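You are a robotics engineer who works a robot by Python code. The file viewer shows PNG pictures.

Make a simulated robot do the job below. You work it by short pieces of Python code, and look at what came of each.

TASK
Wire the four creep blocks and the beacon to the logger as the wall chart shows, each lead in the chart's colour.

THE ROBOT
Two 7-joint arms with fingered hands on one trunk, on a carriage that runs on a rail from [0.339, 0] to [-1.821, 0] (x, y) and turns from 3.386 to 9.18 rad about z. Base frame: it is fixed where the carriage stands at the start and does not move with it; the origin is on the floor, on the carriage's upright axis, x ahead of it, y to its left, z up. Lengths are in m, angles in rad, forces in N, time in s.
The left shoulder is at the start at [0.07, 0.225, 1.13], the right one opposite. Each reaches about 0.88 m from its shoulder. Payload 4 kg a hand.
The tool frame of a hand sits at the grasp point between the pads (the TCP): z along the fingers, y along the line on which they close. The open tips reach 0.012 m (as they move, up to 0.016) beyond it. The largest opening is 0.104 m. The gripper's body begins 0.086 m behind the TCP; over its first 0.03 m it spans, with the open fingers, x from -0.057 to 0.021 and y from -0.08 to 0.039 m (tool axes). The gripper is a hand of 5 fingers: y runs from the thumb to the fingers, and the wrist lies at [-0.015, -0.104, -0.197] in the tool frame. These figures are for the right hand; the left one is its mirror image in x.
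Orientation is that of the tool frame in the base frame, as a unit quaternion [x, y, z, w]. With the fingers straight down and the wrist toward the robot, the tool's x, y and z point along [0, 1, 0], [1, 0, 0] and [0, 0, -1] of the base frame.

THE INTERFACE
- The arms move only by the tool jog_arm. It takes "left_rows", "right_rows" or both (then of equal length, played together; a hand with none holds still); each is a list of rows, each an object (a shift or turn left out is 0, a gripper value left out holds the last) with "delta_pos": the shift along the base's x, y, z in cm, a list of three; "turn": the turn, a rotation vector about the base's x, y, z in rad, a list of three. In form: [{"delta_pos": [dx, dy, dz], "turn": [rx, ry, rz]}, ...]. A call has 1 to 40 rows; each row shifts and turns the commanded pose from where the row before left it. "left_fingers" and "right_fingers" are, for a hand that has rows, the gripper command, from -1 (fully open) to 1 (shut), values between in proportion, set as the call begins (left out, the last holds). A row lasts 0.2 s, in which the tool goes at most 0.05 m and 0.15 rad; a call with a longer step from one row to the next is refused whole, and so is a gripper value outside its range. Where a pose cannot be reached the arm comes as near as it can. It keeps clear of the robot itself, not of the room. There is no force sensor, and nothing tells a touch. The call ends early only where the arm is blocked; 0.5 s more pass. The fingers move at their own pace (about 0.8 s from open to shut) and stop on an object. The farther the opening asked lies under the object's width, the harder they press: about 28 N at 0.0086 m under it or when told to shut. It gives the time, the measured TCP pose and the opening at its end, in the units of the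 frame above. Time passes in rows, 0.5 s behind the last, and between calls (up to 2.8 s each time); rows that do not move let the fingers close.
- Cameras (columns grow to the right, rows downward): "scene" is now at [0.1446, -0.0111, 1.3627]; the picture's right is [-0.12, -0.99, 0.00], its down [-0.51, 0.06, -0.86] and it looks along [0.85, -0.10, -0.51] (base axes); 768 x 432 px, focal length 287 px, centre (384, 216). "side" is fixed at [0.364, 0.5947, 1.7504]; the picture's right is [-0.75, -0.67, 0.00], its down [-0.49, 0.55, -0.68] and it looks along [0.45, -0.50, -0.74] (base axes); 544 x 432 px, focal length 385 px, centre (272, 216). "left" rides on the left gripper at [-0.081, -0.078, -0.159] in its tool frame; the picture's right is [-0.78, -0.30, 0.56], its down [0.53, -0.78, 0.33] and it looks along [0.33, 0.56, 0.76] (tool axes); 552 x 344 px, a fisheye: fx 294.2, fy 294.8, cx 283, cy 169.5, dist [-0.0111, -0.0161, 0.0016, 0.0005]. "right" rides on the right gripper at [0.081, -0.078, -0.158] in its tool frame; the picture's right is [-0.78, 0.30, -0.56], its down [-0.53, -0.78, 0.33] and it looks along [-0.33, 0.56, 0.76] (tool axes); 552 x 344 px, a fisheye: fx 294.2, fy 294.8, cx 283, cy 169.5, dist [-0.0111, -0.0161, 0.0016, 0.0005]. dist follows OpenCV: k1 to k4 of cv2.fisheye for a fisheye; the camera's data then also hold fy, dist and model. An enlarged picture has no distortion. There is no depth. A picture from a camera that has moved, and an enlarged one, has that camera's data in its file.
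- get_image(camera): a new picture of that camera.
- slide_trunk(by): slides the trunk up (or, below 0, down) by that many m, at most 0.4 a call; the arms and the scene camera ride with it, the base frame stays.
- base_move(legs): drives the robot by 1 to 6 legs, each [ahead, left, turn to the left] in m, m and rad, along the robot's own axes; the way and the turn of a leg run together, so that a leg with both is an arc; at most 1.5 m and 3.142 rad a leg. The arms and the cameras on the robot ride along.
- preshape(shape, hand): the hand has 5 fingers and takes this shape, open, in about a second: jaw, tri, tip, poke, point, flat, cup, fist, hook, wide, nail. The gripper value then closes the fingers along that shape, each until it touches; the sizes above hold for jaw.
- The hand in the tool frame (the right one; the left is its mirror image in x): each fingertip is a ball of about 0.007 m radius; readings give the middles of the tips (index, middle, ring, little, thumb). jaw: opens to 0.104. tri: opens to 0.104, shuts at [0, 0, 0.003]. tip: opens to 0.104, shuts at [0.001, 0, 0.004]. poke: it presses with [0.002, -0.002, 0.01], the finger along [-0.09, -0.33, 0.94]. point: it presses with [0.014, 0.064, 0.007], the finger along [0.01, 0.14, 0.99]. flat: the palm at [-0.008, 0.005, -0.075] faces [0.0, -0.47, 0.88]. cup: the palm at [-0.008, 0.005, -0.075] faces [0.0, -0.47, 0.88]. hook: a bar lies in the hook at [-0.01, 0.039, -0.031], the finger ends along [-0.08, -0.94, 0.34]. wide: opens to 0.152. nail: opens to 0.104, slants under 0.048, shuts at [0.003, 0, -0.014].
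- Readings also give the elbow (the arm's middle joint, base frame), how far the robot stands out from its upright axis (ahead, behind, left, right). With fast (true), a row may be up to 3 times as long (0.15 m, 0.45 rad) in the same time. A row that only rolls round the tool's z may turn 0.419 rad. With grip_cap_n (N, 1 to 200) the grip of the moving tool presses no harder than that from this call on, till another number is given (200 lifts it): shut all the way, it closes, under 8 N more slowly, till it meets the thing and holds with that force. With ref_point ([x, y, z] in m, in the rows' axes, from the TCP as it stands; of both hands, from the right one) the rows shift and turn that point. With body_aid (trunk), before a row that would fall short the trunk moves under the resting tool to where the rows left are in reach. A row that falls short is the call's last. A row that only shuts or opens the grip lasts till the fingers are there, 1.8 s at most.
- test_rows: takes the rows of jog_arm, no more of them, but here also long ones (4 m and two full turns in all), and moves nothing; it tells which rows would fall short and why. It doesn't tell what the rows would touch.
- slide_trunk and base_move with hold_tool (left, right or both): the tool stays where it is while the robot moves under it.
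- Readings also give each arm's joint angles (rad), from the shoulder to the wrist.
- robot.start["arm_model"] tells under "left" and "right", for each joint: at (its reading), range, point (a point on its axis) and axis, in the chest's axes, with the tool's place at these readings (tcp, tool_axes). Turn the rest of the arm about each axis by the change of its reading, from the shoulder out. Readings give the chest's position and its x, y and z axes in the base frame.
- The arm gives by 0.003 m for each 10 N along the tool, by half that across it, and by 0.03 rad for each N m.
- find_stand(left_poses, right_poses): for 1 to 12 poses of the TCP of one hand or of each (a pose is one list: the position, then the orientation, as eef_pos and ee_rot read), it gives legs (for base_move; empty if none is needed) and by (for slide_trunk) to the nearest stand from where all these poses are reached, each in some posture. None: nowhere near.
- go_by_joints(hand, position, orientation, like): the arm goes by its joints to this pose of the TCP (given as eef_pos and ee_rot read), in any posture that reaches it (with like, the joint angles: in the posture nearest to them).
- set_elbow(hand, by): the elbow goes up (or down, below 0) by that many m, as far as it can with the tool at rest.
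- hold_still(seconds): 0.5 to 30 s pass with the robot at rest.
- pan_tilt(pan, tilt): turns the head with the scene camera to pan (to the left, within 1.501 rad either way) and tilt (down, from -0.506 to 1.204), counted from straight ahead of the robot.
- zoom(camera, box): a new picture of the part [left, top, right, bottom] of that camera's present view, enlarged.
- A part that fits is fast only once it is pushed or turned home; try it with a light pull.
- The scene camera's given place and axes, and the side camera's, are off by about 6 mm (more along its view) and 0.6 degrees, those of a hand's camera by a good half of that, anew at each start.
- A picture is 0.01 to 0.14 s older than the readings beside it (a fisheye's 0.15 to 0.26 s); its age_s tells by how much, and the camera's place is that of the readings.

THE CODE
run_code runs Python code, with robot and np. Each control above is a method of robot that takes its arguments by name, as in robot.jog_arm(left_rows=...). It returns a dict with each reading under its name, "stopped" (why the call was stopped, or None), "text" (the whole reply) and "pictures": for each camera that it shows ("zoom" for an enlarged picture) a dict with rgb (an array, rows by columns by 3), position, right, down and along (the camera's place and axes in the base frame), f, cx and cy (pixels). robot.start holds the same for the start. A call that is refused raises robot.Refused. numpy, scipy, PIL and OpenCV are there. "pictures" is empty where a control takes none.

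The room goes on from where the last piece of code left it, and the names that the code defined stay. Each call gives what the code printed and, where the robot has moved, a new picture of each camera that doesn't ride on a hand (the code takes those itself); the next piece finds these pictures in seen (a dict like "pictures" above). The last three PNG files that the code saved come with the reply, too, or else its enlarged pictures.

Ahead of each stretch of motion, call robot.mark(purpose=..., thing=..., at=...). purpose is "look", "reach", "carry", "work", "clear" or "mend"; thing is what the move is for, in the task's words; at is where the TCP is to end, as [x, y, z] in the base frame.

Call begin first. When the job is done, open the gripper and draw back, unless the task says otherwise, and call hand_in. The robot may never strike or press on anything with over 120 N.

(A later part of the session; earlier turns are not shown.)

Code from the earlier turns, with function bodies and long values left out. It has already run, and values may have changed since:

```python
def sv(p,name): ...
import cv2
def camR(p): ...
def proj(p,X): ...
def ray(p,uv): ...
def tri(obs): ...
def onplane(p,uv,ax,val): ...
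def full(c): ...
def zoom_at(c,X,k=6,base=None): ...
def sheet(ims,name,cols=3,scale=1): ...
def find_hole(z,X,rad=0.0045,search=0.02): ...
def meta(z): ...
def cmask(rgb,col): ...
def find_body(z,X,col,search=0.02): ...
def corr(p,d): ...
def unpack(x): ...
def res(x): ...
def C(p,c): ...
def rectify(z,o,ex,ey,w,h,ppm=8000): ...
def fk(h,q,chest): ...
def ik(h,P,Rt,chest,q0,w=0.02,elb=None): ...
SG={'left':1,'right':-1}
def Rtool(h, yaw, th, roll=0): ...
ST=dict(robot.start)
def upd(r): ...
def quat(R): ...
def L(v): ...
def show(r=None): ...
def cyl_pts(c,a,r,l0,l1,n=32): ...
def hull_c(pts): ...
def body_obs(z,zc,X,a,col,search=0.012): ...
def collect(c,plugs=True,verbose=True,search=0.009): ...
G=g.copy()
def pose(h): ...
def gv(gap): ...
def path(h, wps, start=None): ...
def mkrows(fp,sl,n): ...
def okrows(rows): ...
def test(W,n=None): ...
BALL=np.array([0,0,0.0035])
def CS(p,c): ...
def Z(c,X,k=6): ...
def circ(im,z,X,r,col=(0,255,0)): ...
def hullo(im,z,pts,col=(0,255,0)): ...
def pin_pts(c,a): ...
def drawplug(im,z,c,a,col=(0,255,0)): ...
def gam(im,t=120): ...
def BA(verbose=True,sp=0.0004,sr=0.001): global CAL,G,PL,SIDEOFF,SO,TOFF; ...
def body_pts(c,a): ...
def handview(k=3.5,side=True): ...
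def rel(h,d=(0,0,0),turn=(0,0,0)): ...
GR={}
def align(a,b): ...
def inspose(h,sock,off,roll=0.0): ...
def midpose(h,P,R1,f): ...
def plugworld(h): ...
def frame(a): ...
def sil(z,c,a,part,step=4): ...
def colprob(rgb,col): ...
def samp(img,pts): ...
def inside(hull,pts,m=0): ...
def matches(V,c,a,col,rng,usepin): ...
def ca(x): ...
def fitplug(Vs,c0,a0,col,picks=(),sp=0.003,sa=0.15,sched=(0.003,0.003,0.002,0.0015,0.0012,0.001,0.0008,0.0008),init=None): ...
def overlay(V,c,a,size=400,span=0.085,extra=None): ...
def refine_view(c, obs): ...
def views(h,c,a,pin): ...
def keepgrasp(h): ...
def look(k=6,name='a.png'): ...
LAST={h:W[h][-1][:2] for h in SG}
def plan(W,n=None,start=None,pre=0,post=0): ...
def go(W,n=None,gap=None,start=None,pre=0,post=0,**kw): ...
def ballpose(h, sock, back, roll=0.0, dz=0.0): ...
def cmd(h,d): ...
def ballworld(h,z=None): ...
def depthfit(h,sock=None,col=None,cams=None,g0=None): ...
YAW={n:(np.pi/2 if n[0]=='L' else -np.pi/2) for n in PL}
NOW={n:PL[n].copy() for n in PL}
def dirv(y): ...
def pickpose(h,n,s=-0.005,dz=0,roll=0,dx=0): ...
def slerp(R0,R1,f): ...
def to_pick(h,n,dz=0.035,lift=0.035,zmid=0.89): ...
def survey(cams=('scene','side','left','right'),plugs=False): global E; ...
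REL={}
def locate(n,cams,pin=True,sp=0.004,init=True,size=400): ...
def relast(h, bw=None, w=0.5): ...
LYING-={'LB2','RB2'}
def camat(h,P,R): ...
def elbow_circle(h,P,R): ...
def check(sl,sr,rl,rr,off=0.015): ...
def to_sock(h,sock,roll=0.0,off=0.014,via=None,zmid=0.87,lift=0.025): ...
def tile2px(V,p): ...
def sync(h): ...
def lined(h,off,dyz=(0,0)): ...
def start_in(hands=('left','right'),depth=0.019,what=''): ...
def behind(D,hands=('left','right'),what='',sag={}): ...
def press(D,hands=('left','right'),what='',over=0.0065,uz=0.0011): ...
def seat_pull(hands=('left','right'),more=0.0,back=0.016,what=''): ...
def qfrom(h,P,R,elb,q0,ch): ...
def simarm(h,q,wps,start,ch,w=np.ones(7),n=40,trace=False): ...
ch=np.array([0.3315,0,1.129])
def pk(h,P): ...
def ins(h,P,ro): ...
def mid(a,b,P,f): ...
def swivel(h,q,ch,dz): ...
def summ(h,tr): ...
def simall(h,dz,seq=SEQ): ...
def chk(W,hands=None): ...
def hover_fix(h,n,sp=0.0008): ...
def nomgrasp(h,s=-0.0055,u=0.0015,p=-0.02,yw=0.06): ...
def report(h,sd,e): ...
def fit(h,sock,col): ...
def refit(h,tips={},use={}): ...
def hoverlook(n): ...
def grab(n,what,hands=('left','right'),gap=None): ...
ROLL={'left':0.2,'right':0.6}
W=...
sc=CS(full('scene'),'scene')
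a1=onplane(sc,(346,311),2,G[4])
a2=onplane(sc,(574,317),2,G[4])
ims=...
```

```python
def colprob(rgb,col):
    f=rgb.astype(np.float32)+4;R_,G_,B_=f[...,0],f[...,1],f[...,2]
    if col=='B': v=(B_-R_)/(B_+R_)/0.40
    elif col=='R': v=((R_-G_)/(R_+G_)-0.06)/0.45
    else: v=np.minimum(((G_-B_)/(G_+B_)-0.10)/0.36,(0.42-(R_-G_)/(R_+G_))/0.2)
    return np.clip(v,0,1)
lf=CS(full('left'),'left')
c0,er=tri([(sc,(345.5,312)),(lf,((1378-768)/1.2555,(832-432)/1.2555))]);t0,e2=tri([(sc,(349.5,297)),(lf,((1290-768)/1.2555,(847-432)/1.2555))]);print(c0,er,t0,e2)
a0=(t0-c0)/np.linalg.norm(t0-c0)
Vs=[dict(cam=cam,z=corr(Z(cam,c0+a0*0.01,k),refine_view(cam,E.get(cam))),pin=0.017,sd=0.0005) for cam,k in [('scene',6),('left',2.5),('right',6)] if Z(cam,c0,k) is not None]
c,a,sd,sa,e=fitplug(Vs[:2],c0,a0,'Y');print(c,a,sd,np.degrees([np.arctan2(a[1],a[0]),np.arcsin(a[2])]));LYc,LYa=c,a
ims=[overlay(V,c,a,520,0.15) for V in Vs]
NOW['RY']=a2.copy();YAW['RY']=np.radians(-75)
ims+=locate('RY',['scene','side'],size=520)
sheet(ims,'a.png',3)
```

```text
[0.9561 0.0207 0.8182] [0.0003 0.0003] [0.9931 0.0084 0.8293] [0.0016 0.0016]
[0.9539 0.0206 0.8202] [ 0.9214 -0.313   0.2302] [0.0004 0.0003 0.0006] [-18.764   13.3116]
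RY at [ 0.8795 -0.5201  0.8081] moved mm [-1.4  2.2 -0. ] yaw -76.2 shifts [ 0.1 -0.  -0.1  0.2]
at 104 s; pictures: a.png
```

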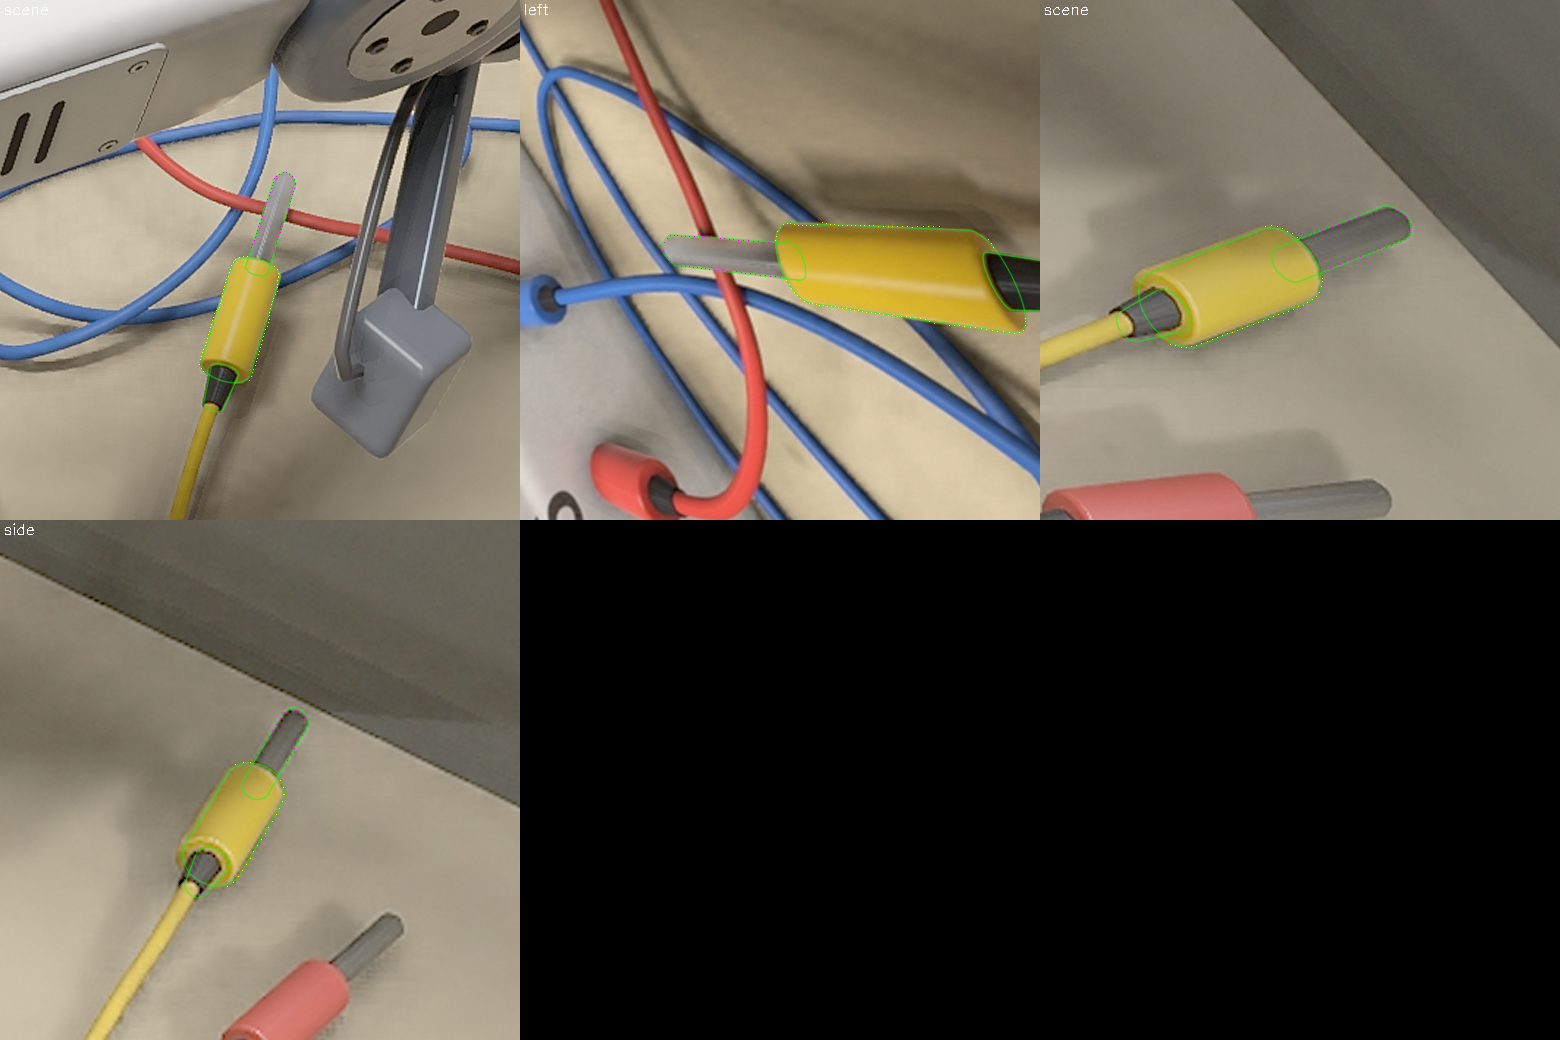

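```python
def airpose(h,c,a,th,dz=0,s=-0.005):
    R=Rtool(h,np.arctan2(a[1],a[0]),th);return c+a*s+[0,0,dz]-R@BALL,R
eL=airpose('left',LYc,LYa,np.radians(49),0.035);P,R=LAST['left']
wl=[(P+[-0.025,0.03,0.03],slerp(R,eL[1],0.3)),eL]
P,R=LAST['right'];e=pickpose('right','RY',dz=0.035)
for m in ([0.99,-0.475,0.875],[0.99,-0.45,0.88]):
  for f in (0.5,0.75):
    wr=[(np.array(m),slerp(R,e[1],f)),e];chk({'right':wr})
chk({'left':wl})
keep=dict(LAST)
for dz in (0,-0.05,-0.08):
    q,_=simarm('right',ST['right_joint angles'],wr,keep['right'],ch);q=swivel('right',q,ch,dz) if dz else q;print(dz,fk('right',q,ch)[2][3])
    q,t=simarm('right',q,[pickpose('right','RY')],e,ch,trace=True);print(summ('right',t));LAST['right']=pickpose('right','RY')
    w2=to_sock('right','BE',0.6,via=[([0.98,-0.47,0.87],0.4),([1.015,-0.48,0.862],0.85)]);q2,t=simarm('right',q,w2,LAST['right'],ch,trace=True);print(summ('right',t))
LAST.update(keep)
```

```text
right elb |y|max 0.542 zmin 1.004 x@ 0.50 q4max 1.91 q3 -0.81 q5 0.28..1.32 q7 -1.98..0.23 q6 -1.08..end -1.08 end elb [ 0.4538 -0.5418  1.0157]
right elb |y|max 0.541 zmin 0.984 x@ 0.53 q4max 1.91 q3 -0.81 q5 0.28..1.32 q7 -1.98..0.22 q6 -1.08..end -1.08 end elb [ 0.4534 -0.5408  1.0128]
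right elb |y|max 0.542 zmin 0.999 x@ 0.51 q4max 1.91 q3 -0.81 q5 0.28..1.32 q7 -1.97..0.23 q6 -1.08..end -1.08 end elb [ 0.454  -0.5421  1.0165]
right elb |y|max 0.541 zmin 0.980 x@ 0.54 q4max 1.91 q3 -0.81 q5 0.28..1.32 q7 -1.97..0.22 q6 -1.12..end -1.08 end elb [ 0.4536 -0.5411  1.0136]
left elb |y|max 0.424 zmin 1.050 x@ 0.67 q4max 1.68 q3 -1.58 q5 0.98..1.53 q7 -1.33..-0.66 q6 -0.70..end -0.41 end elb [0.6652 0.4242 1.0496]
0 [ 0.4534 -0.5413  1.0141]
elb |y|max 0.541 zmin 0.997 x@ 0.45 q4max 1.91 q3 -0.50 q5 0.20..0.28 q7 0.23..0.26 q6 -1.08..end -1.03
elb |y|max 0.541 zmin 0.999 x@ 0.51 q4max 1.91 q3 -0.83 q5 0.21..1.35 q7 -2.03..0.25 q6 -1.08..end -1.03
-0.05 [ 0.4453 -0.5197  0.9641]
elb |y|max 0.520 zmin 0.949 x@ 0.44 q4max 1.91 q3 -0.24 q5 0.18..0.25 q7 0.03..0.06 q6 -1.13..end -1.07
elb |y|max 0.522 zmin 0.951 x@ 0.44 q4max 1.91 q3 -0.69 q5 0.19..1.27 q7 -2.05..0.05 q6 -1.12..end -1.08
-0.08 [ 0.4435 -0.5011  0.9341]
elb |y|max 0.501 zmin 0.921 x@ 0.44 q4max 1.91 q3 -0.13 q5 0.16..0.22 q7 -0.09..-0.07 q6 -1.15..end -1.08
elb |y|max 0.507 zmin 0.923 x@ 0.44 q4max 1.91 q3 -0.63 q5 0.17..1.23 q7 -2.06..-0.07 q6 -1.14..end -1.11
at 104 s; pictures: none, as the robot has not moved
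```

```python
q=swivel('right',np.array(ST['right_joint angles']),ch,-0.07);q,t=simarm('right',q,wr+[pickpose('right','RY')],LAST['right'],ch,trace=True);print(summ('right',t))
robot.mark(purpose='mend',thing='dropped plugs of the yellow lead',at=L(wr[-1][0]))
upd(robot.set_elbow(hand='right',by=-0.07));show()
W={'left':wl,'right':wr};chk(W)
q,t=simarm('right',ST['right_joint angles'],wr,LAST['right'],ch,trace=True)
if np.abs(t[:,1]).max()<0.51:
    go(W,n=13,gap=0.023,start=dict(LAST))
    survey()
    ims=locate('RY',['right','side'],size=500,init=False,sp=0.003)
    Vs=[dict(cam=cam,z=corr(Z(cam,LYc+LYa*0.01,k),refine_view(cam,E.get(cam))),pin=0.017,sd=0.001) for cam,k in [('left',3.5)]]
    c,a,sd,sa,e=fitplug(Vs,LYc,LYa,'Y',sp=0.0008,sa=0.02);print(c-LYc,a,e)
    ims+=[overlay(V,c,a,500,0.12) for V in Vs]
    sheet(ims,'a.png',3)
```

```text
elb |y|max 0.442 zmin 0.824 x@ 0.46 q4max 1.92 q3 -0.20 q5 0.05..0.94 q7 -2.11..-0.66 q6 -1.30..end -1.14
left tcp [ 1.0223 -0.0938  0.8436] gap 0.0 q [ 1.34   0.159 -1.576  1.227  0.965 -0.7   -0.644] elb [0.7335 0.2547 1.0528]
right tcp [ 1.02  -0.482  0.841] gap 0.0 q [ 0.73   0.724 -0.255  1.199  0.979 -1.285 -2.143] elb [ 0.5856 -0.4501  0.9492]
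t 105.1 out [0.711, 2.373, 0.324, 0.53] chest [0.3329, 0.0005, 1.132]
left elb |y|max 0.425 zmin 1.052 x@ 0.67 q4max 1.68 q3 -1.58 q5 0.97..1.52 q7 -1.32..-0.65 q6 -0.70..end -0.40 end elb [0.667 0.425 1.052]
right elb |y|max 0.447 zmin 0.840 x@ 0.46 q4max 1.91 q3 -0.24 q5 0.10..0.97 q7 -2.10..-0.61 q6 -1.28..end -1.23 end elb [ 0.4644 -0.3883  0.8398]
left err mm [-0.3 -0.6  2.3] mrad [-3. -4.  4.] gap 0.0216 elb [0.6683, 0.4257, 1.0539] tips [0.0003, 0.0187, 0.0046] [0.0004, -0.0205, 0.0039]
right err mm [-3.8 -0.7 -1.4] mrad [ 1. -4.  5.] gap 0.0236 elb [0.4602, -0.3906, 0.8379] tips [0.0004, 0.0176, 0.004] [0.0004, -0.0204, 0.0033]
t 108.3 out [0.637, 2.373, 0.496, 0.529] chest [0.3311, -0.0007, 1.1294]
seen {'scene': 12, 'side': 12, 'left': 4, 'right': 1}
RY at [ 0.8781 -0.518   0.8079] moved mm [-1.4  2.1 -0.1] yaw -77.3 shifts [-0.9  0.6 -0.8 -0.4]
  tips [ 0.8772 -0.5145  0.8429] by reading [ 0.8745 -0.5159  0.8417] by command [ 0.8783 -0.5152  0.8431]
[ 0.0003  0.0005 -0.0005] [ 0.9134 -0.3203  0.2513] [0.0008 0.0007]
at 108 s; pictures: scene, side, a.png
```

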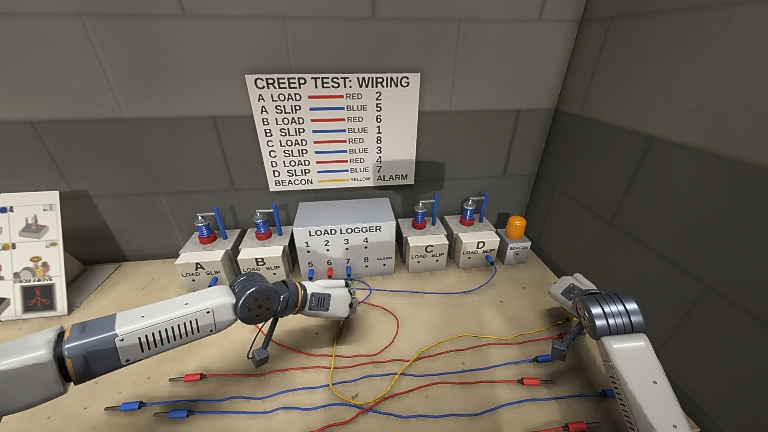

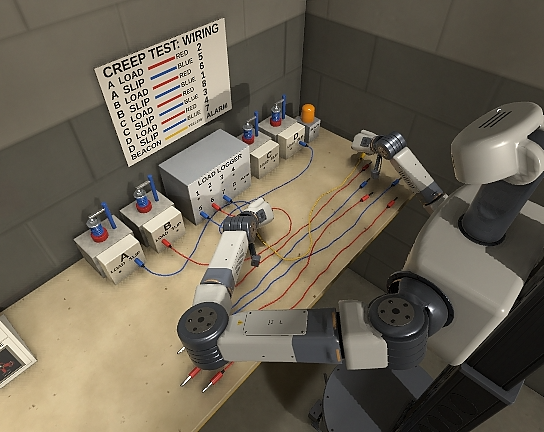

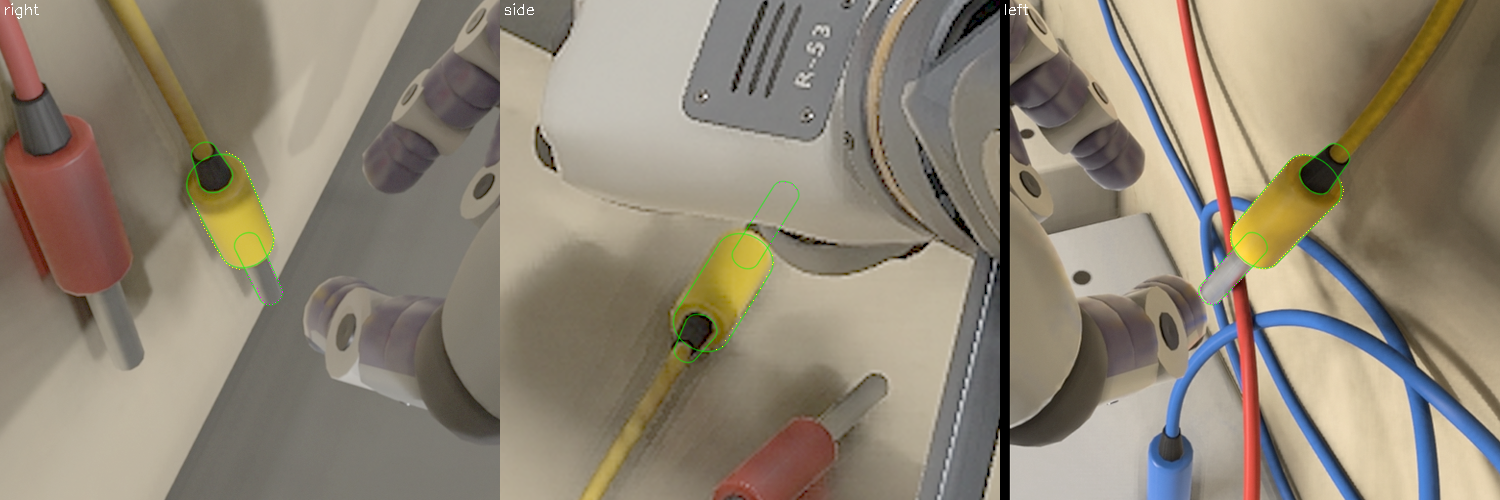

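```python
NOW['RY']=np.array([0.8788,-0.519,0.8081])
hover_fix('right','RY',0.0012);relast('right',REL['right'],0.9)
z=Vs[0]['z0'];REL['left']=ballworld('left',z)-camR(z).T@np.array([e[0],e[1],0]);print(REL['left']-LAST['left'][0]-LAST['left'][1]@BALL);relast('left',REL['left'],0.9);LYc,LYa=c,a
W={'left':[airpose('left',LYc,LYa,np.radians(49),-0.0008)],'right':[pickpose('right','RY',dz=-0.0025)]}
robot.mark(purpose='mend',thing='dropped plugs of the yellow lead',at=L(W['left'][-1][0]))
go(W,n=4,start=dict(LAST))
def inhand(h,col,c0,a0,sp=0.0015):
    # where the fingertips' middle stands from the plug's middle (along, left, up), by the hand's own camera
    z=Z(h,c0,3.5);bw=ballworld(h,z);V=dict(cam=h,z=z,pin=None,sd=0.00001)
    c,a,sd,sa,e=fitplug([V],c0,a0,col,sp=sp,sa=0.03);b=frame(a)@(bw-c)
    print(h,'tips from plug middle',np.round(b*1000,1),'n',len(V['M']));return b,overlay(V,c,a,500,0.07)
b1,i1=inhand('left','Y',LYc,LYa);b2,i2=inhand('right','Y',NOW['RY'],dirv(YAW['RY']));sheet([i1,i2],'a.png',2)
```

```text
RY moved [-1.2  0.8 -0. ] yaw -77.4 shift [-0.9 -0. ] tips-cmd [-1.5  0.3 -0. ] n 95
[ 0.0007 -0.0018  0.0009]
left err mm [-0.4 -0.3 -0.5] mrad [ 3. -7.  4.] gap 0.0216 elb [0.6624, 0.4223, 1.0342] tips [0.0003, 0.0187, 0.0046] [0.0004, -0.0205, 0.0039]
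right err mm [-0.8  0.1  1.9] mrad [-3. -1.  0.] gap 0.0236 elb [0.4509, -0.3807, 0.8291] tips [0.0004, 0.0176, 0.004] [-0.0005, -0.0188, 0.0028]
t 109.6 out [0.637, 2.373, 0.491, 0.527] chest [0.3304, -0.0004, 1.1287]
left tips from plug middle [-6.3  1.  -0.4] n 70
right tips from plug middle [-3.9 -1.4 -0.3] n 55
at 110 s; pictures: scene, side, a.png
```

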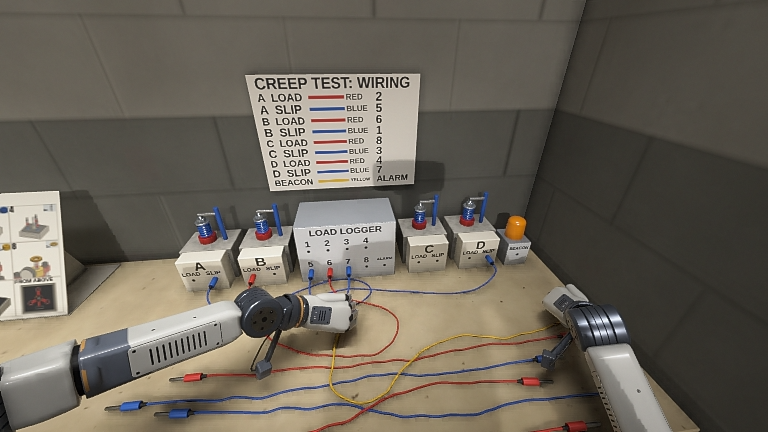

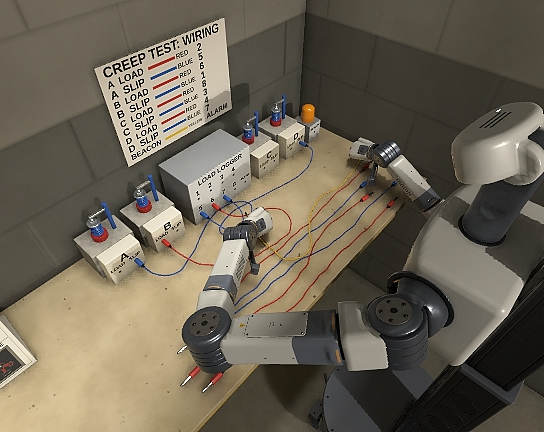

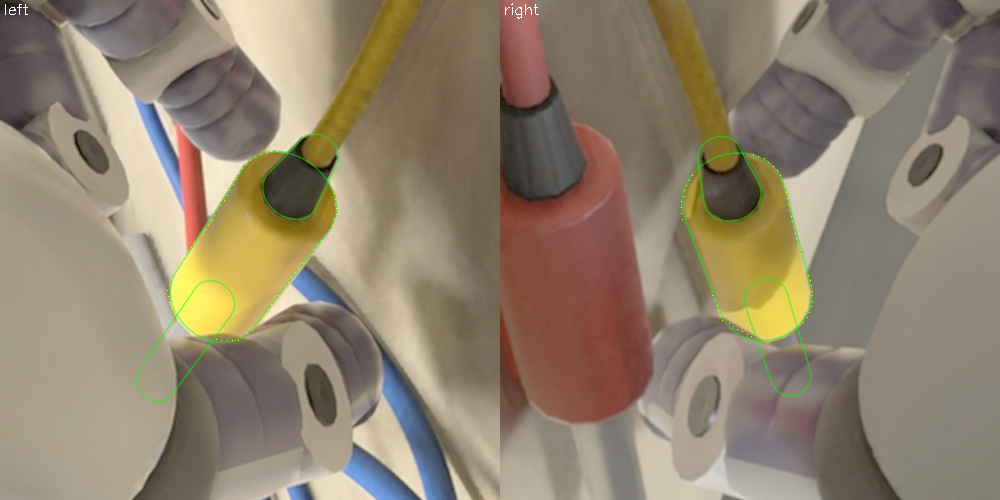

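```python
go({h:[LAST[h]] for h in SG},n=1,gap=0.0,start=dict(LAST),grip_cap_n=16)
for h,(c,a) in {'left':(LYc,LYa),'right':(NOW['RY'],dirv(YAW['RY']))}.items():
    P,R=LAST[h];P=P+([0,0,0.002] if h=='right' else 0);GR[h]=(R.T@(c-P),R.T@a)
W={'left':[cmd('left',(-0.003,-0.003,0.028))],'right':[cmd('right',(0,0.004,0.028))]}
robot.mark(purpose='carry',thing='yellow lead to ALARM and the beacon',at=L(W['left'][-1][0]))
go(W,n=4,start=dict(LAST),pre=1)
ims=[inhand(h,'Y',*plugworld(h))[1] for h in SG];sheet(ims,'a.png',2)
```

```text
left err mm [-0.3  0.  -0.5] mrad [ 3. -5.  4.] gap 0.0094 elb [0.6624, 0.4223, 1.0342] tips [-0.0036, 0.0097, 0.0038] [0.001, -0.0123, 0.0015]
right err mm [0.7 1.7 2.8] mrad [-1. -4.  3.] gap 0.0059 elb [0.4508, -0.3776, 0.8304] tips [0.0012, 0.0107, 0.0053] [-0.0001, -0.0112, 0.003]
t 111.1 out [0.634, 2.373, 0.491, 0.524] chest [0.3306, -0.0001, 1.1287]
left err mm [ 0.6  1.6 -1. ] mrad [ 3. -5.  4.] gap 0.009 elb [0.6693, 0.4239, 1.0532] tips [-0.0009, 0.0105, 0.0036] [-0.0008, -0.0124, 0.0025]
right err mm [ 0.2 -0.7  0.3] mrad [0. 3. 0.] gap 0.0046 elb [0.4624, -0.3856, 0.836] tips [0.0018, 0.0111, 0.0047] [-0.001, -0.013, 0.0029]
t 112.5 out [0.631, 2.373, 0.494, 0.521] chest [0.3309, -0.0011, 1.1291]
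left tips from plug middle [-6.5  1.7 -0.4] n 44
right tips from plug middle [-5.1  0.9  1.2] n 36
at 113 s; pictures: scene, side, a.png
```

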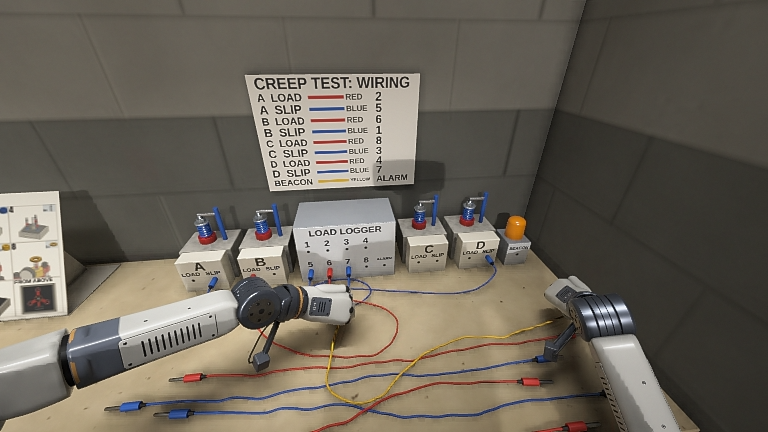

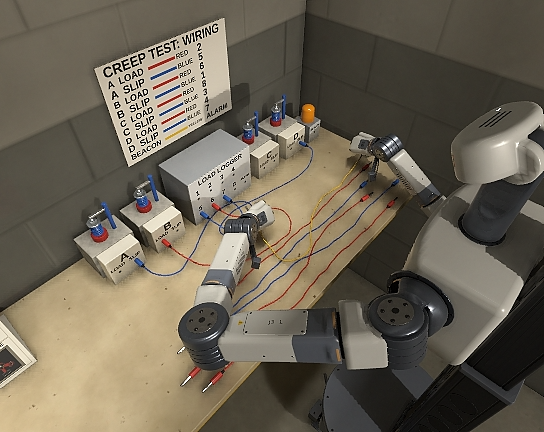

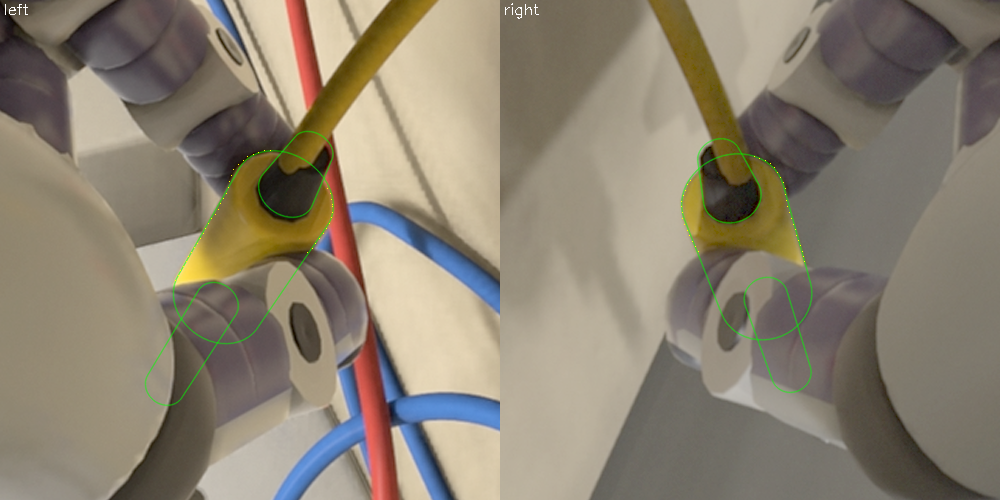

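```python
def clear(h,tr,c):
    # least distance of elbow and forearm axis from the bench top and its front edge
    d=[]
    for row in tr:
        pts=fk(h,row[3:],c)[2];seg=pts[3]+np.linspace(0,1,8)[:,None]*(pts[5]-pts[3]);rad=np.linspace(0.078,0.05,8)
        d.append((np.hypot(np.maximum(0.630-seg[:,0],0),np.maximum(seg[:,2]-0.802,0))-rad).min())
    return min(d)
def chk(W):
    c=np.array(ST['chest position']);out={}
    for h in W:
        q,tr=simarm(h,ST[h+'_joint angles'],W[h],LAST[h],c,trace=True);out[h]=(np.abs(tr[:,1]).max(),clear(h,tr,c));print(h,summ(h,tr),'end elb',tr[-1,:3],'bench clearance %.3f'%out[h][1])
    return out.get('right',(0,1))[0]<0.513 and min(v[1] for v in out.values())>0.018
eL=inspose('left','AM',0.015,0.2);eR=inspose('right','BE',0.015,0.6)
W={'left':[(np.array([0.975,-0.05,0.865]),slerp(LAST['left'][1],eL[1],0.6)),eL],'right':[(np.array([0.95,-0.49,0.87]),slerp(LAST['right'][1],eR[1],0.45)),(np.array([1.005,-0.485,0.86]),slerp(LAST['right'][1],eR[1],0.9)),eR]}
if chk(W):
    go(W,n=17,start=dict(LAST))
    survey()
    sheet(fit('left','AM','Y')+fit('right','BE','Y'),'a.png',4)
```

```text
left elb |y|max 0.420 zmin 1.053 x@ 0.67 q4max 1.68 q3 -1.62 q5 1.18..1.52 q7 -1.30..-0.68 q6 -0.77..end -0.77 end elb [0.7366 0.2343 1.0726] bench clearance 0.140
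right elb |y|max 0.470 zmin 0.837 x@ 0.46 q4max 1.91 q3 -0.29 q5 0.08..1.02 q7 -2.12..-0.60 q6 -1.23..end -1.22 end elb [ 0.5789 -0.4573  0.9535] bench clearance 0.043
left err mm [-0.3 -0.3  0.5] mrad [-0. -5. -2.] gap 0.009 elb [0.7385, 0.2349, 1.0687] tips [-0.0009, 0.0105, 0.0036] [-0.0008, -0.0124, 0.0025]
right err mm [-0.1  0.1  0.1] mrad [-5. -5. -2.] gap 0.0059 elb [0.5768, -0.4577, 0.9509] tips [0.0018, 0.0111, 0.0047] [-0.001, -0.013, 0.0029]
t 116.3 out [0.716, 2.373, 0.308, 0.536] chest [0.3308, -0.001, 1.1288]
seen {'scene': 3, 'side': 10, 'left': 4, 'right': 1}
left AM tip-socket mm [-13.7   1.   -1.6] sd [0.3 0.6 0.3] yaw,pitch deg [ 1.4 -1.8] shifts [ 0.1 -0.1  0.1  0.1  0.   0.   0.   0. ] q6 -0.77
right BE tip-socket mm [-11.5  -1.9  -2.1] sd [0.4 0.9 0.4] yaw,pitch deg [-1.6 -0.6] shifts [-0.1 -0.1 -0.1  0.1  0.   0.   0.   0. ] q6 -1.216
at 116 s; pictures: scene, side, a.png
```

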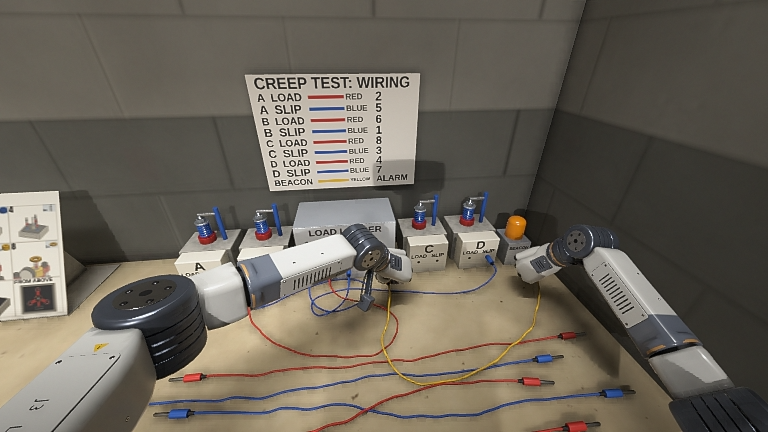

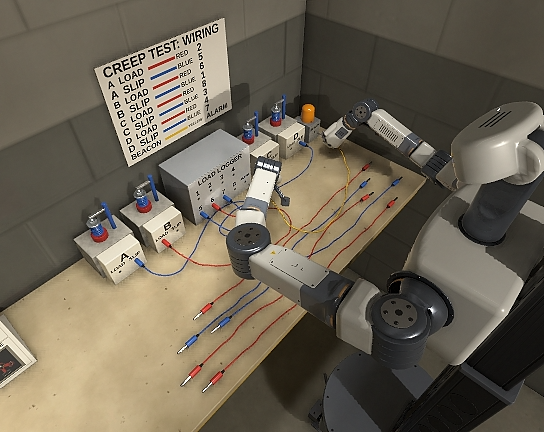

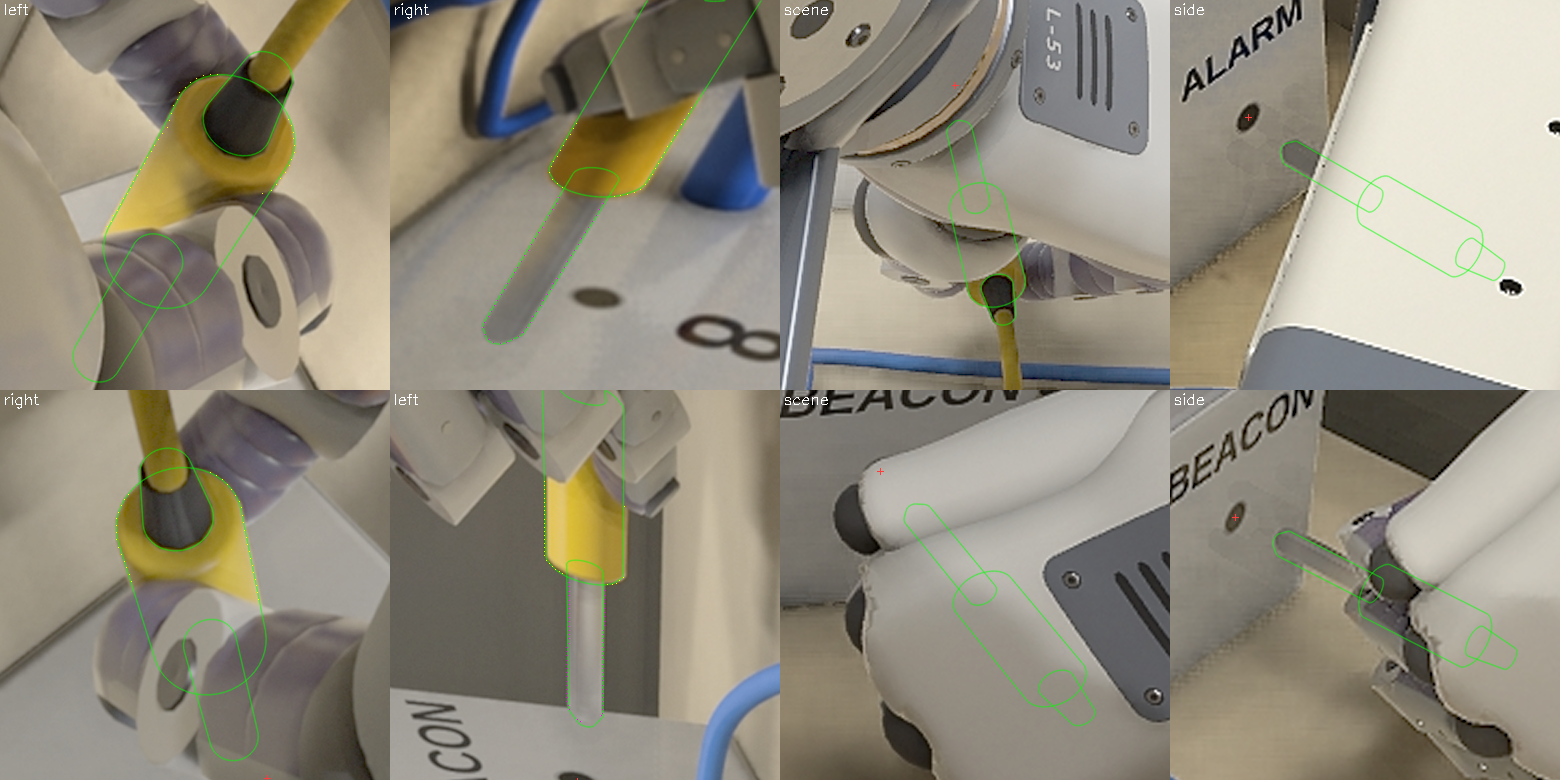

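```python
ims=refit('right',use={'side':0.025});sheet(ims,'b.png',4)
w='yellow lead into ALARM and the beacon'
D=start_in(depth=0.015,what=w)
if max(D[h][0] for h in SG)<0.021: D=behind(D,what=w)
look()
```

```text
right BE tip-socket mm [-11.4  -2.9  -2.1] sd [0.3 0.7 0.3] yaw,pitch deg [-2.4 -0.6] shifts [-0.  -0.2  0.2  0.1  0.   0.   0.1 -0.3] q6 -1.216
left err mm [-3.1  0.6 -0.4] mrad [-3. -1.  1.] gap 0.0091 elb [0.7363, 0.2201, 1.0651] tips [-0.0009, 0.0105, 0.0036] [-0.0008, -0.0124, 0.0025]
right err mm [-3.4  0.1  0.3] mrad [-4.  2.  2.] gap 0.0064 elb [0.605, -0.4453, 0.9642] tips [0.0015, 0.0114, 0.0038] [0.0012, -0.0121, 0.003]
t 118.6 out [0.739, 2.373, 0.292, 0.536] chest [0.3285, -0.0004, 1.1293]
seen {'scene': 3, 'side': 8, 'left': 3, 'right': 2}
left AM body to panel mm 18.0 sd 0.4 yaw,pitch [0.8 0.3] yz [-0.3 -0.5] tips from rear face [10.7  0.7 -1.3]
right BE body to panel mm 17.6 sd 0.4 yaw,pitch [0.3 0.8] yz [ 0.4 -0.2] tips from rear face [9.7 1.6 1.2]
left err mm [-1.5  0.5 -1.1] mrad [-1.  2. -2.] gap 0.0202 elb [0.7376, 0.2547, 1.0665] tips [-0.0001, 0.0161, 0.0034] [-0.0007, -0.0168, 0.0014]
right err mm [-0.6 -1.7  0.7] mrad [-5. -6.  3.] gap 0.0191 elb [0.585, -0.4514, 0.9578] tips [0.0002, 0.0163, 0.004] [0.0007, -0.0172, 0.0029]
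t 120.7 out [0.719, 2.373, 0.325, 0.534] chest [0.3317, -0.0003, 1.1306]
seen {'scene': 5, 'side': 10, 'left': 3, 'right': 3}
left AM body to panel mm 17.9 sd 0.3 yaw,pitch [-0.6  1. ] yz [ 0.4 -0.5] tips from rear face [-7.1 -0.9 -0.7]
right BE body to panel mm 16.9 sd 0.4 yaw,pitch [0.3 1.3] yz [-0.1 -0.5] tips from rear face [-6.6 -0.1  1.3]
at 121 s; pictures: scene, side, b.png, a.png
```

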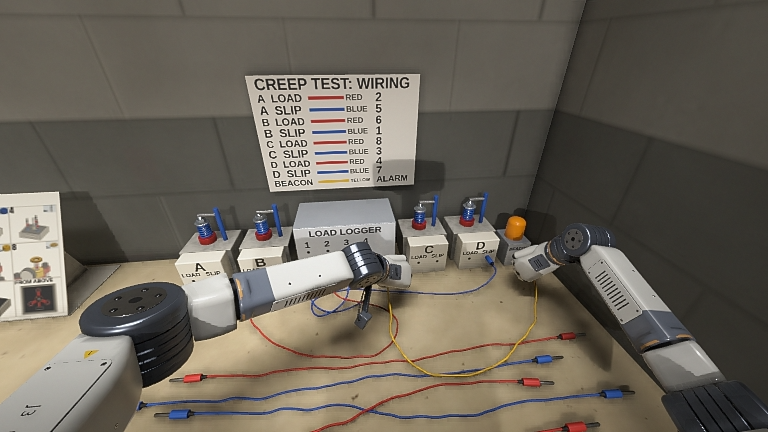

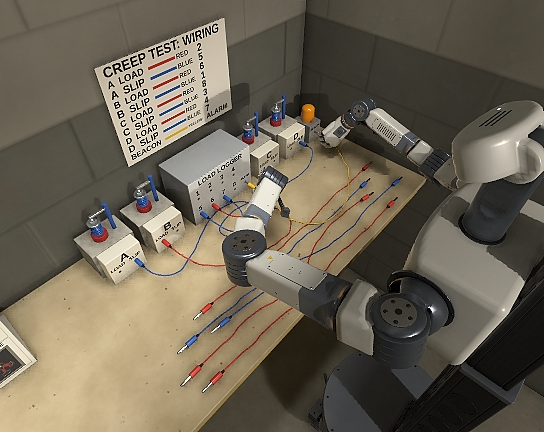

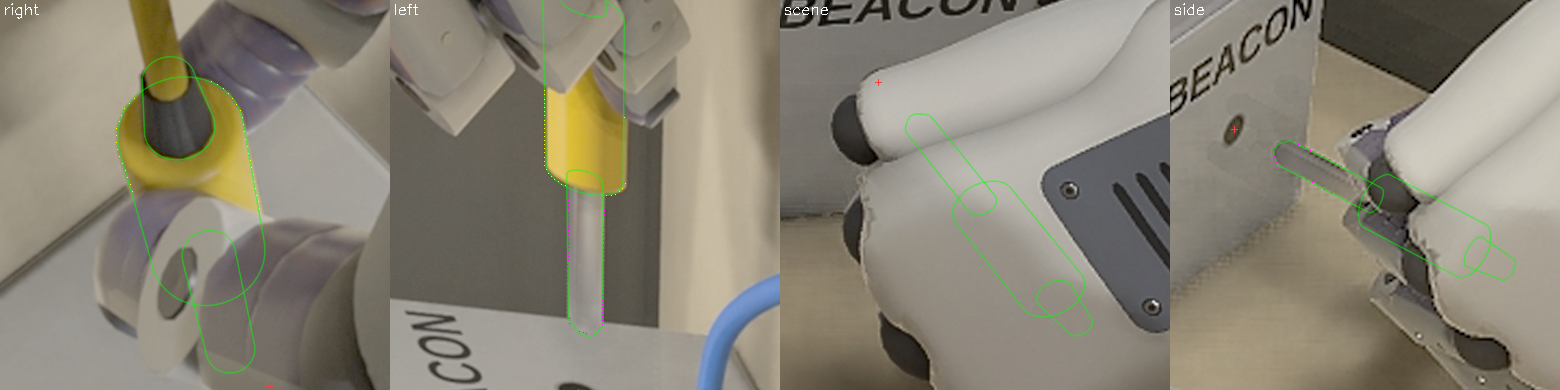

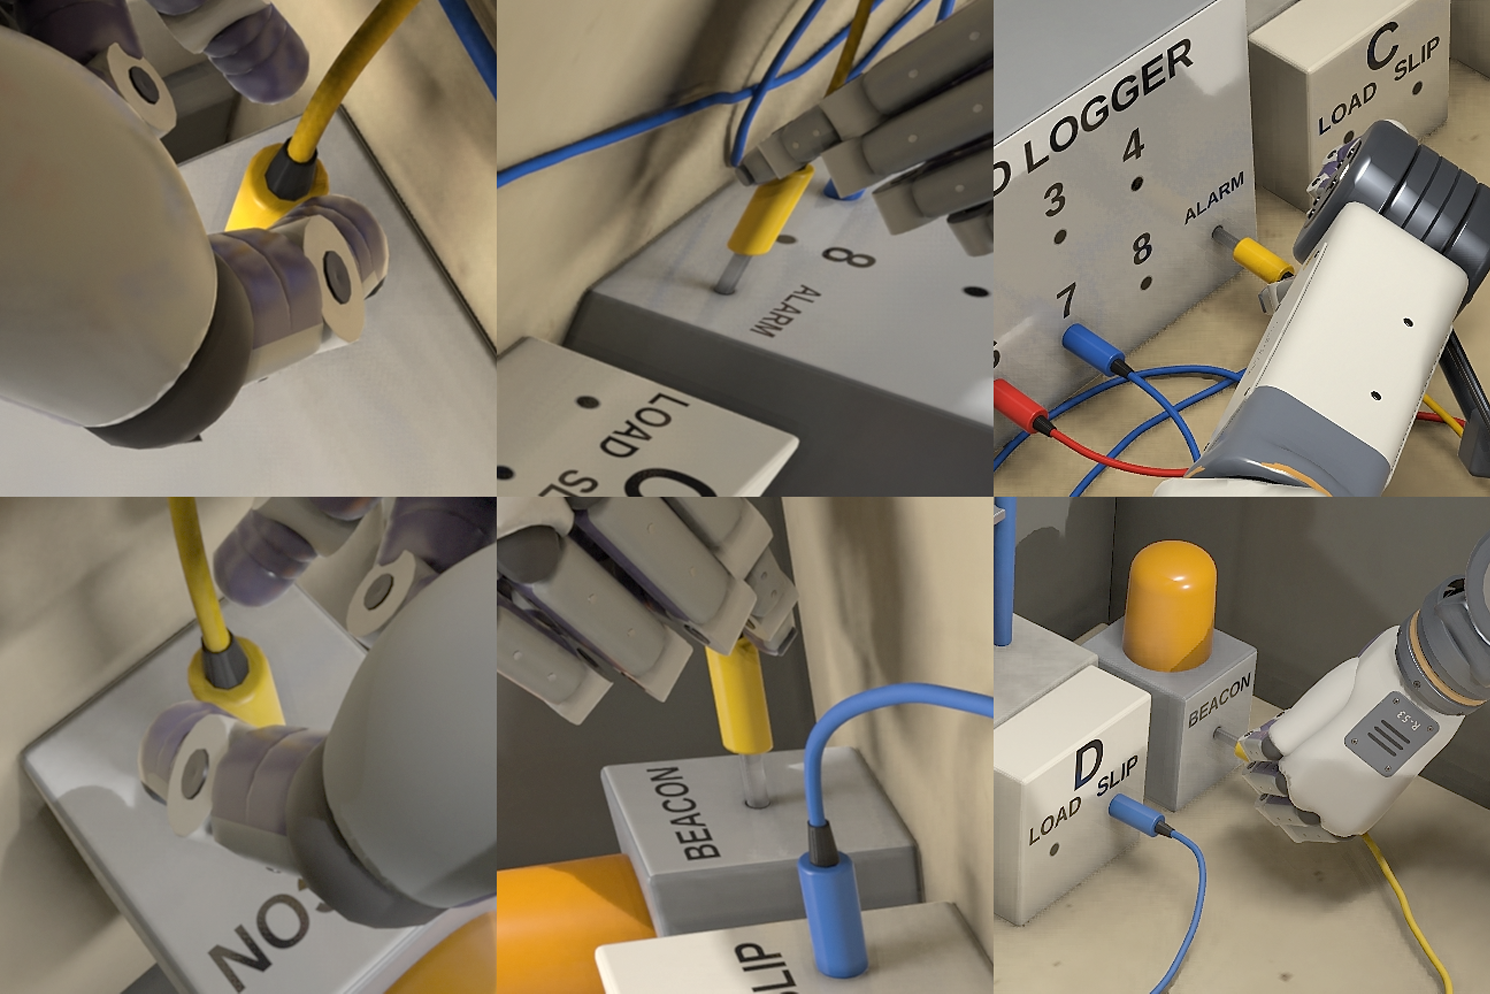

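```python
D=press(D,what=w,over=0.0125,uz=0.0008);look()
```

```text
left err mm [-2.5 -0.6  2.1] mrad [-1.  2. -2.] gap 0.0084 elb [0.7396, 0.2303, 1.071] tips [-0.0004, 0.012, 0.0037] [0.0014, -0.0125, 0.0027]
right err mm [-9.3 -1.6 -0.5] mrad [-6.  5.  2.] gap 0.0037 elb [0.6147, -0.4339, 0.9735] tips [0.0021, 0.0077, 0.0039] [0.0024, -0.0092, 0.0035]
t 123.6 out [0.748, 2.373, 0.305, 0.53] chest [0.3279, 0.0, 1.1311]
seen {'scene': 3, 'side': 9, 'left': 4, 'right': 2}
left AM body to panel mm 12.1 sd 0.4 yaw,pitch [-0.6  0.5] yz [ 0.2 -0.5] tips from rear face [18.1 -0.5  3.4]
right BE body to panel mm -0.7 sd 0.4 yaw,pitch [-0.5  0.4] yz [0.6 0.1] tips from rear face [ 0.5 -0.7 -2.3]
at 124 s; pictures: scene, side, a.png
```

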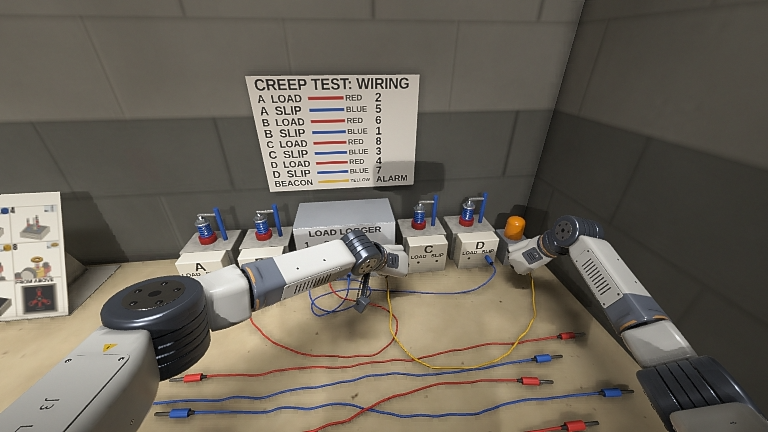

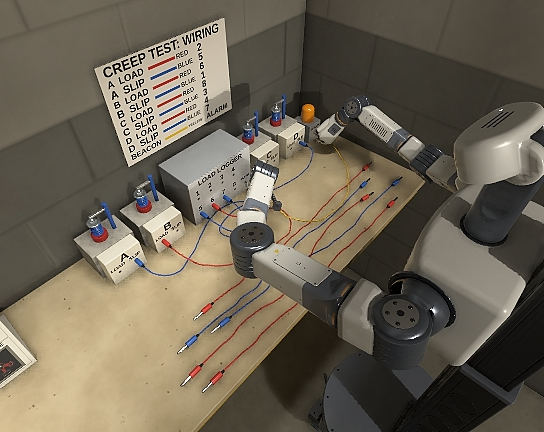

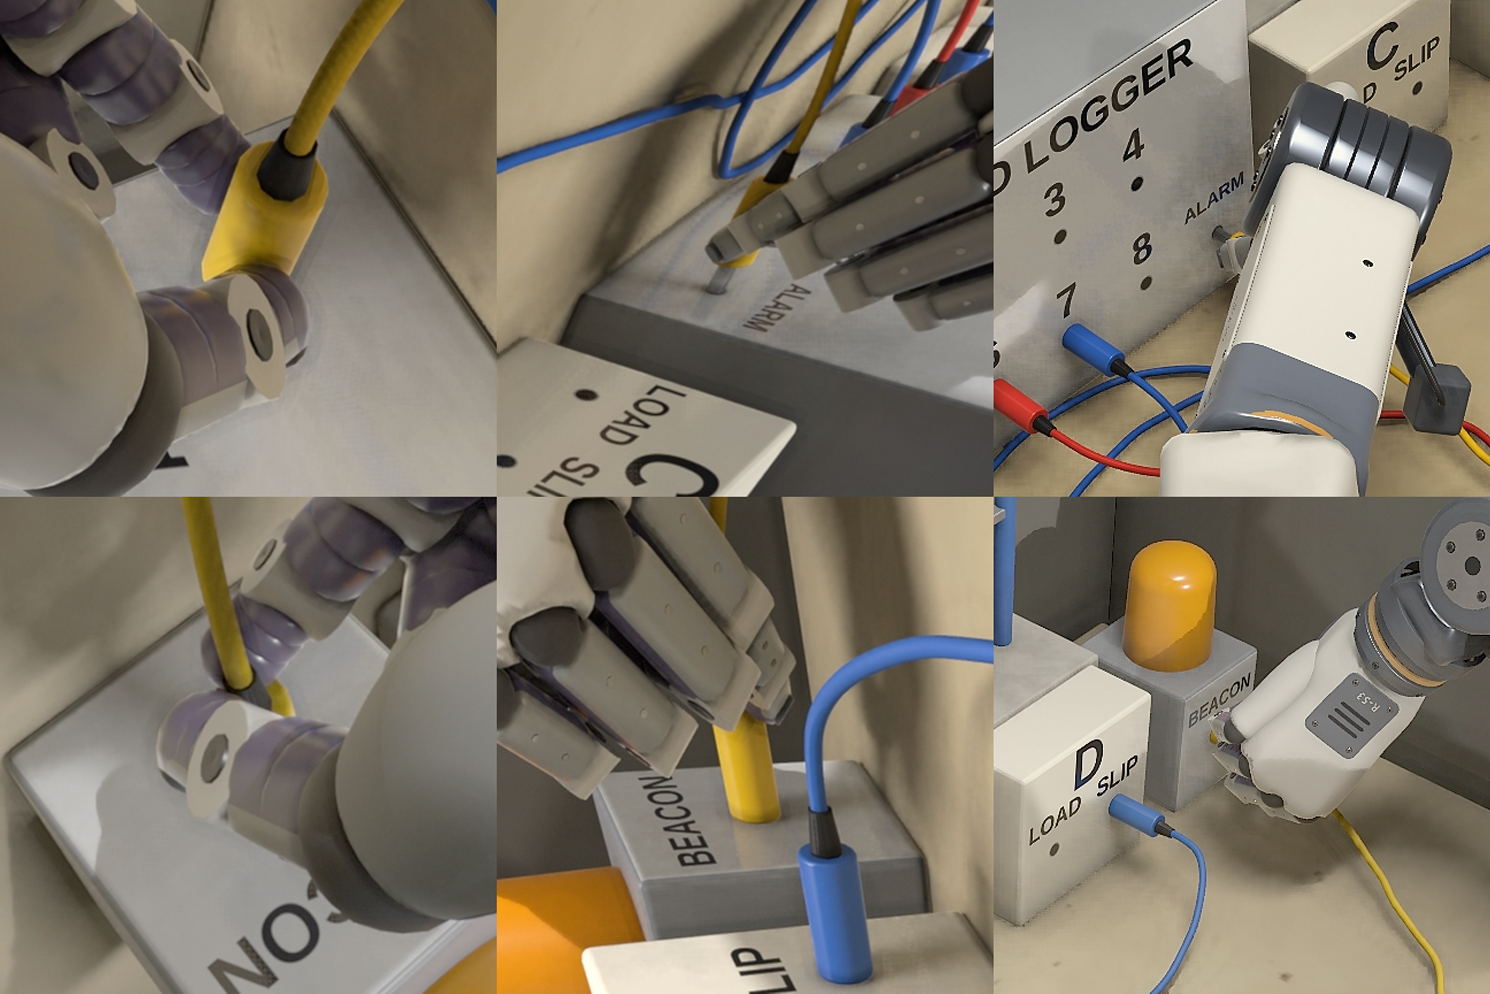

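```python
W={'left':[ballpose('left','AM',D['left'][0]+0.030+0.0095,ROLL['left'],0.0005)],'right':[cmd('right',(-0.0165,0,0))]}
robot.mark(purpose='mend',thing='yellow plug in ALARM',at=L(W['left'][-1][0]))
go(W,n=3,gap={'left':0.019,'right':None},start=dict(LAST),pre=1)
survey();D={h:depthfit(h,g0=max(D[h][0],0)) for h in SG}
def press(D,hands=('left','right'),what='',over=0.0125,uz=0.0009,gap=0.0045):
    W={}
    for h in hands:
        g_,_,b=D[h];dy=-0.8*b[1];dz=uz-b[2];dx=-0.0042-b[0]+g_+0.0007+over
        W[h]=[cmd(h,(-0.0002,dy,dz))+(2.2,),cmd(h,(0.002,dy,dz))+(1.0,),cmd(h,(dx,dy,dz+0.0003))+(4.0,)]
    robot.mark(purpose='work',thing=what,at=L(W[hands[0]][-1][0]))
    go(W,n=10,gap=gap,start=dict(LAST),grip_cap_n=24)
    survey()
    return {h:depthfit(h) for h in hands}
D.update(press(D,hands=('left',),what='yellow plug into ALARM'));look()
```

```text
left err mm [-0.6 -2.2  0.3] mrad [-3.  4. -3.] gap 0.0191 elb [0.7394, 0.2488, 1.073] tips [0.0004, 0.0171, 0.0041] [0.0008, -0.0171, 0.0025]
right err mm [ 0.6 -0.6 -0.7] mrad [-5. -2.  2.] gap 0.0052 elb [0.6003, -0.446, 0.9646] tips [0.0013, 0.0089, 0.0037] [0.001, -0.0094, 0.003]
t 125.2 out [0.735, 2.373, 0.321, 0.53] chest [0.331, 0.0001, 1.1293]
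seen {'scene': 4, 'side': 9, 'left': 3, 'right': 2}
left AM body to panel mm 11.8 sd 0.3 yaw,pitch [-0.3  0.5] yz [ 0.2 -0.5] tips from rear face [-8.2 -1.7  1. ]
right BE body to panel mm -0.7 sd 0.4 yaw,pitch [-0.6  0.3] yz [0.6 0.2] tips from rear face [-7.8 -0.9 -1. ]
left err mm [-8.7 -2.4  1.2] mrad [-0.  5. -8.] gap 0.0065 elb [0.7374, 0.2314, 1.0665] tips [-0.0017, 0.0067, 0.0021] [-0.003, -0.0098, 0.0036]
t 128.4 out [0.738, 2.373, 0.307, 0.53] chest [0.3291, -0.0004, 1.1295]
seen {'scene': 3, 'side': 9, 'left': 3, 'right': 2}
left AM body to panel mm -1.0 sd 0.5 yaw,pitch [0.1 0.8] yz [-0.  -0.6] tips from rear face [-2.1 -1.2  2. ]
at 128 s; pictures: scene, side, a.png
```

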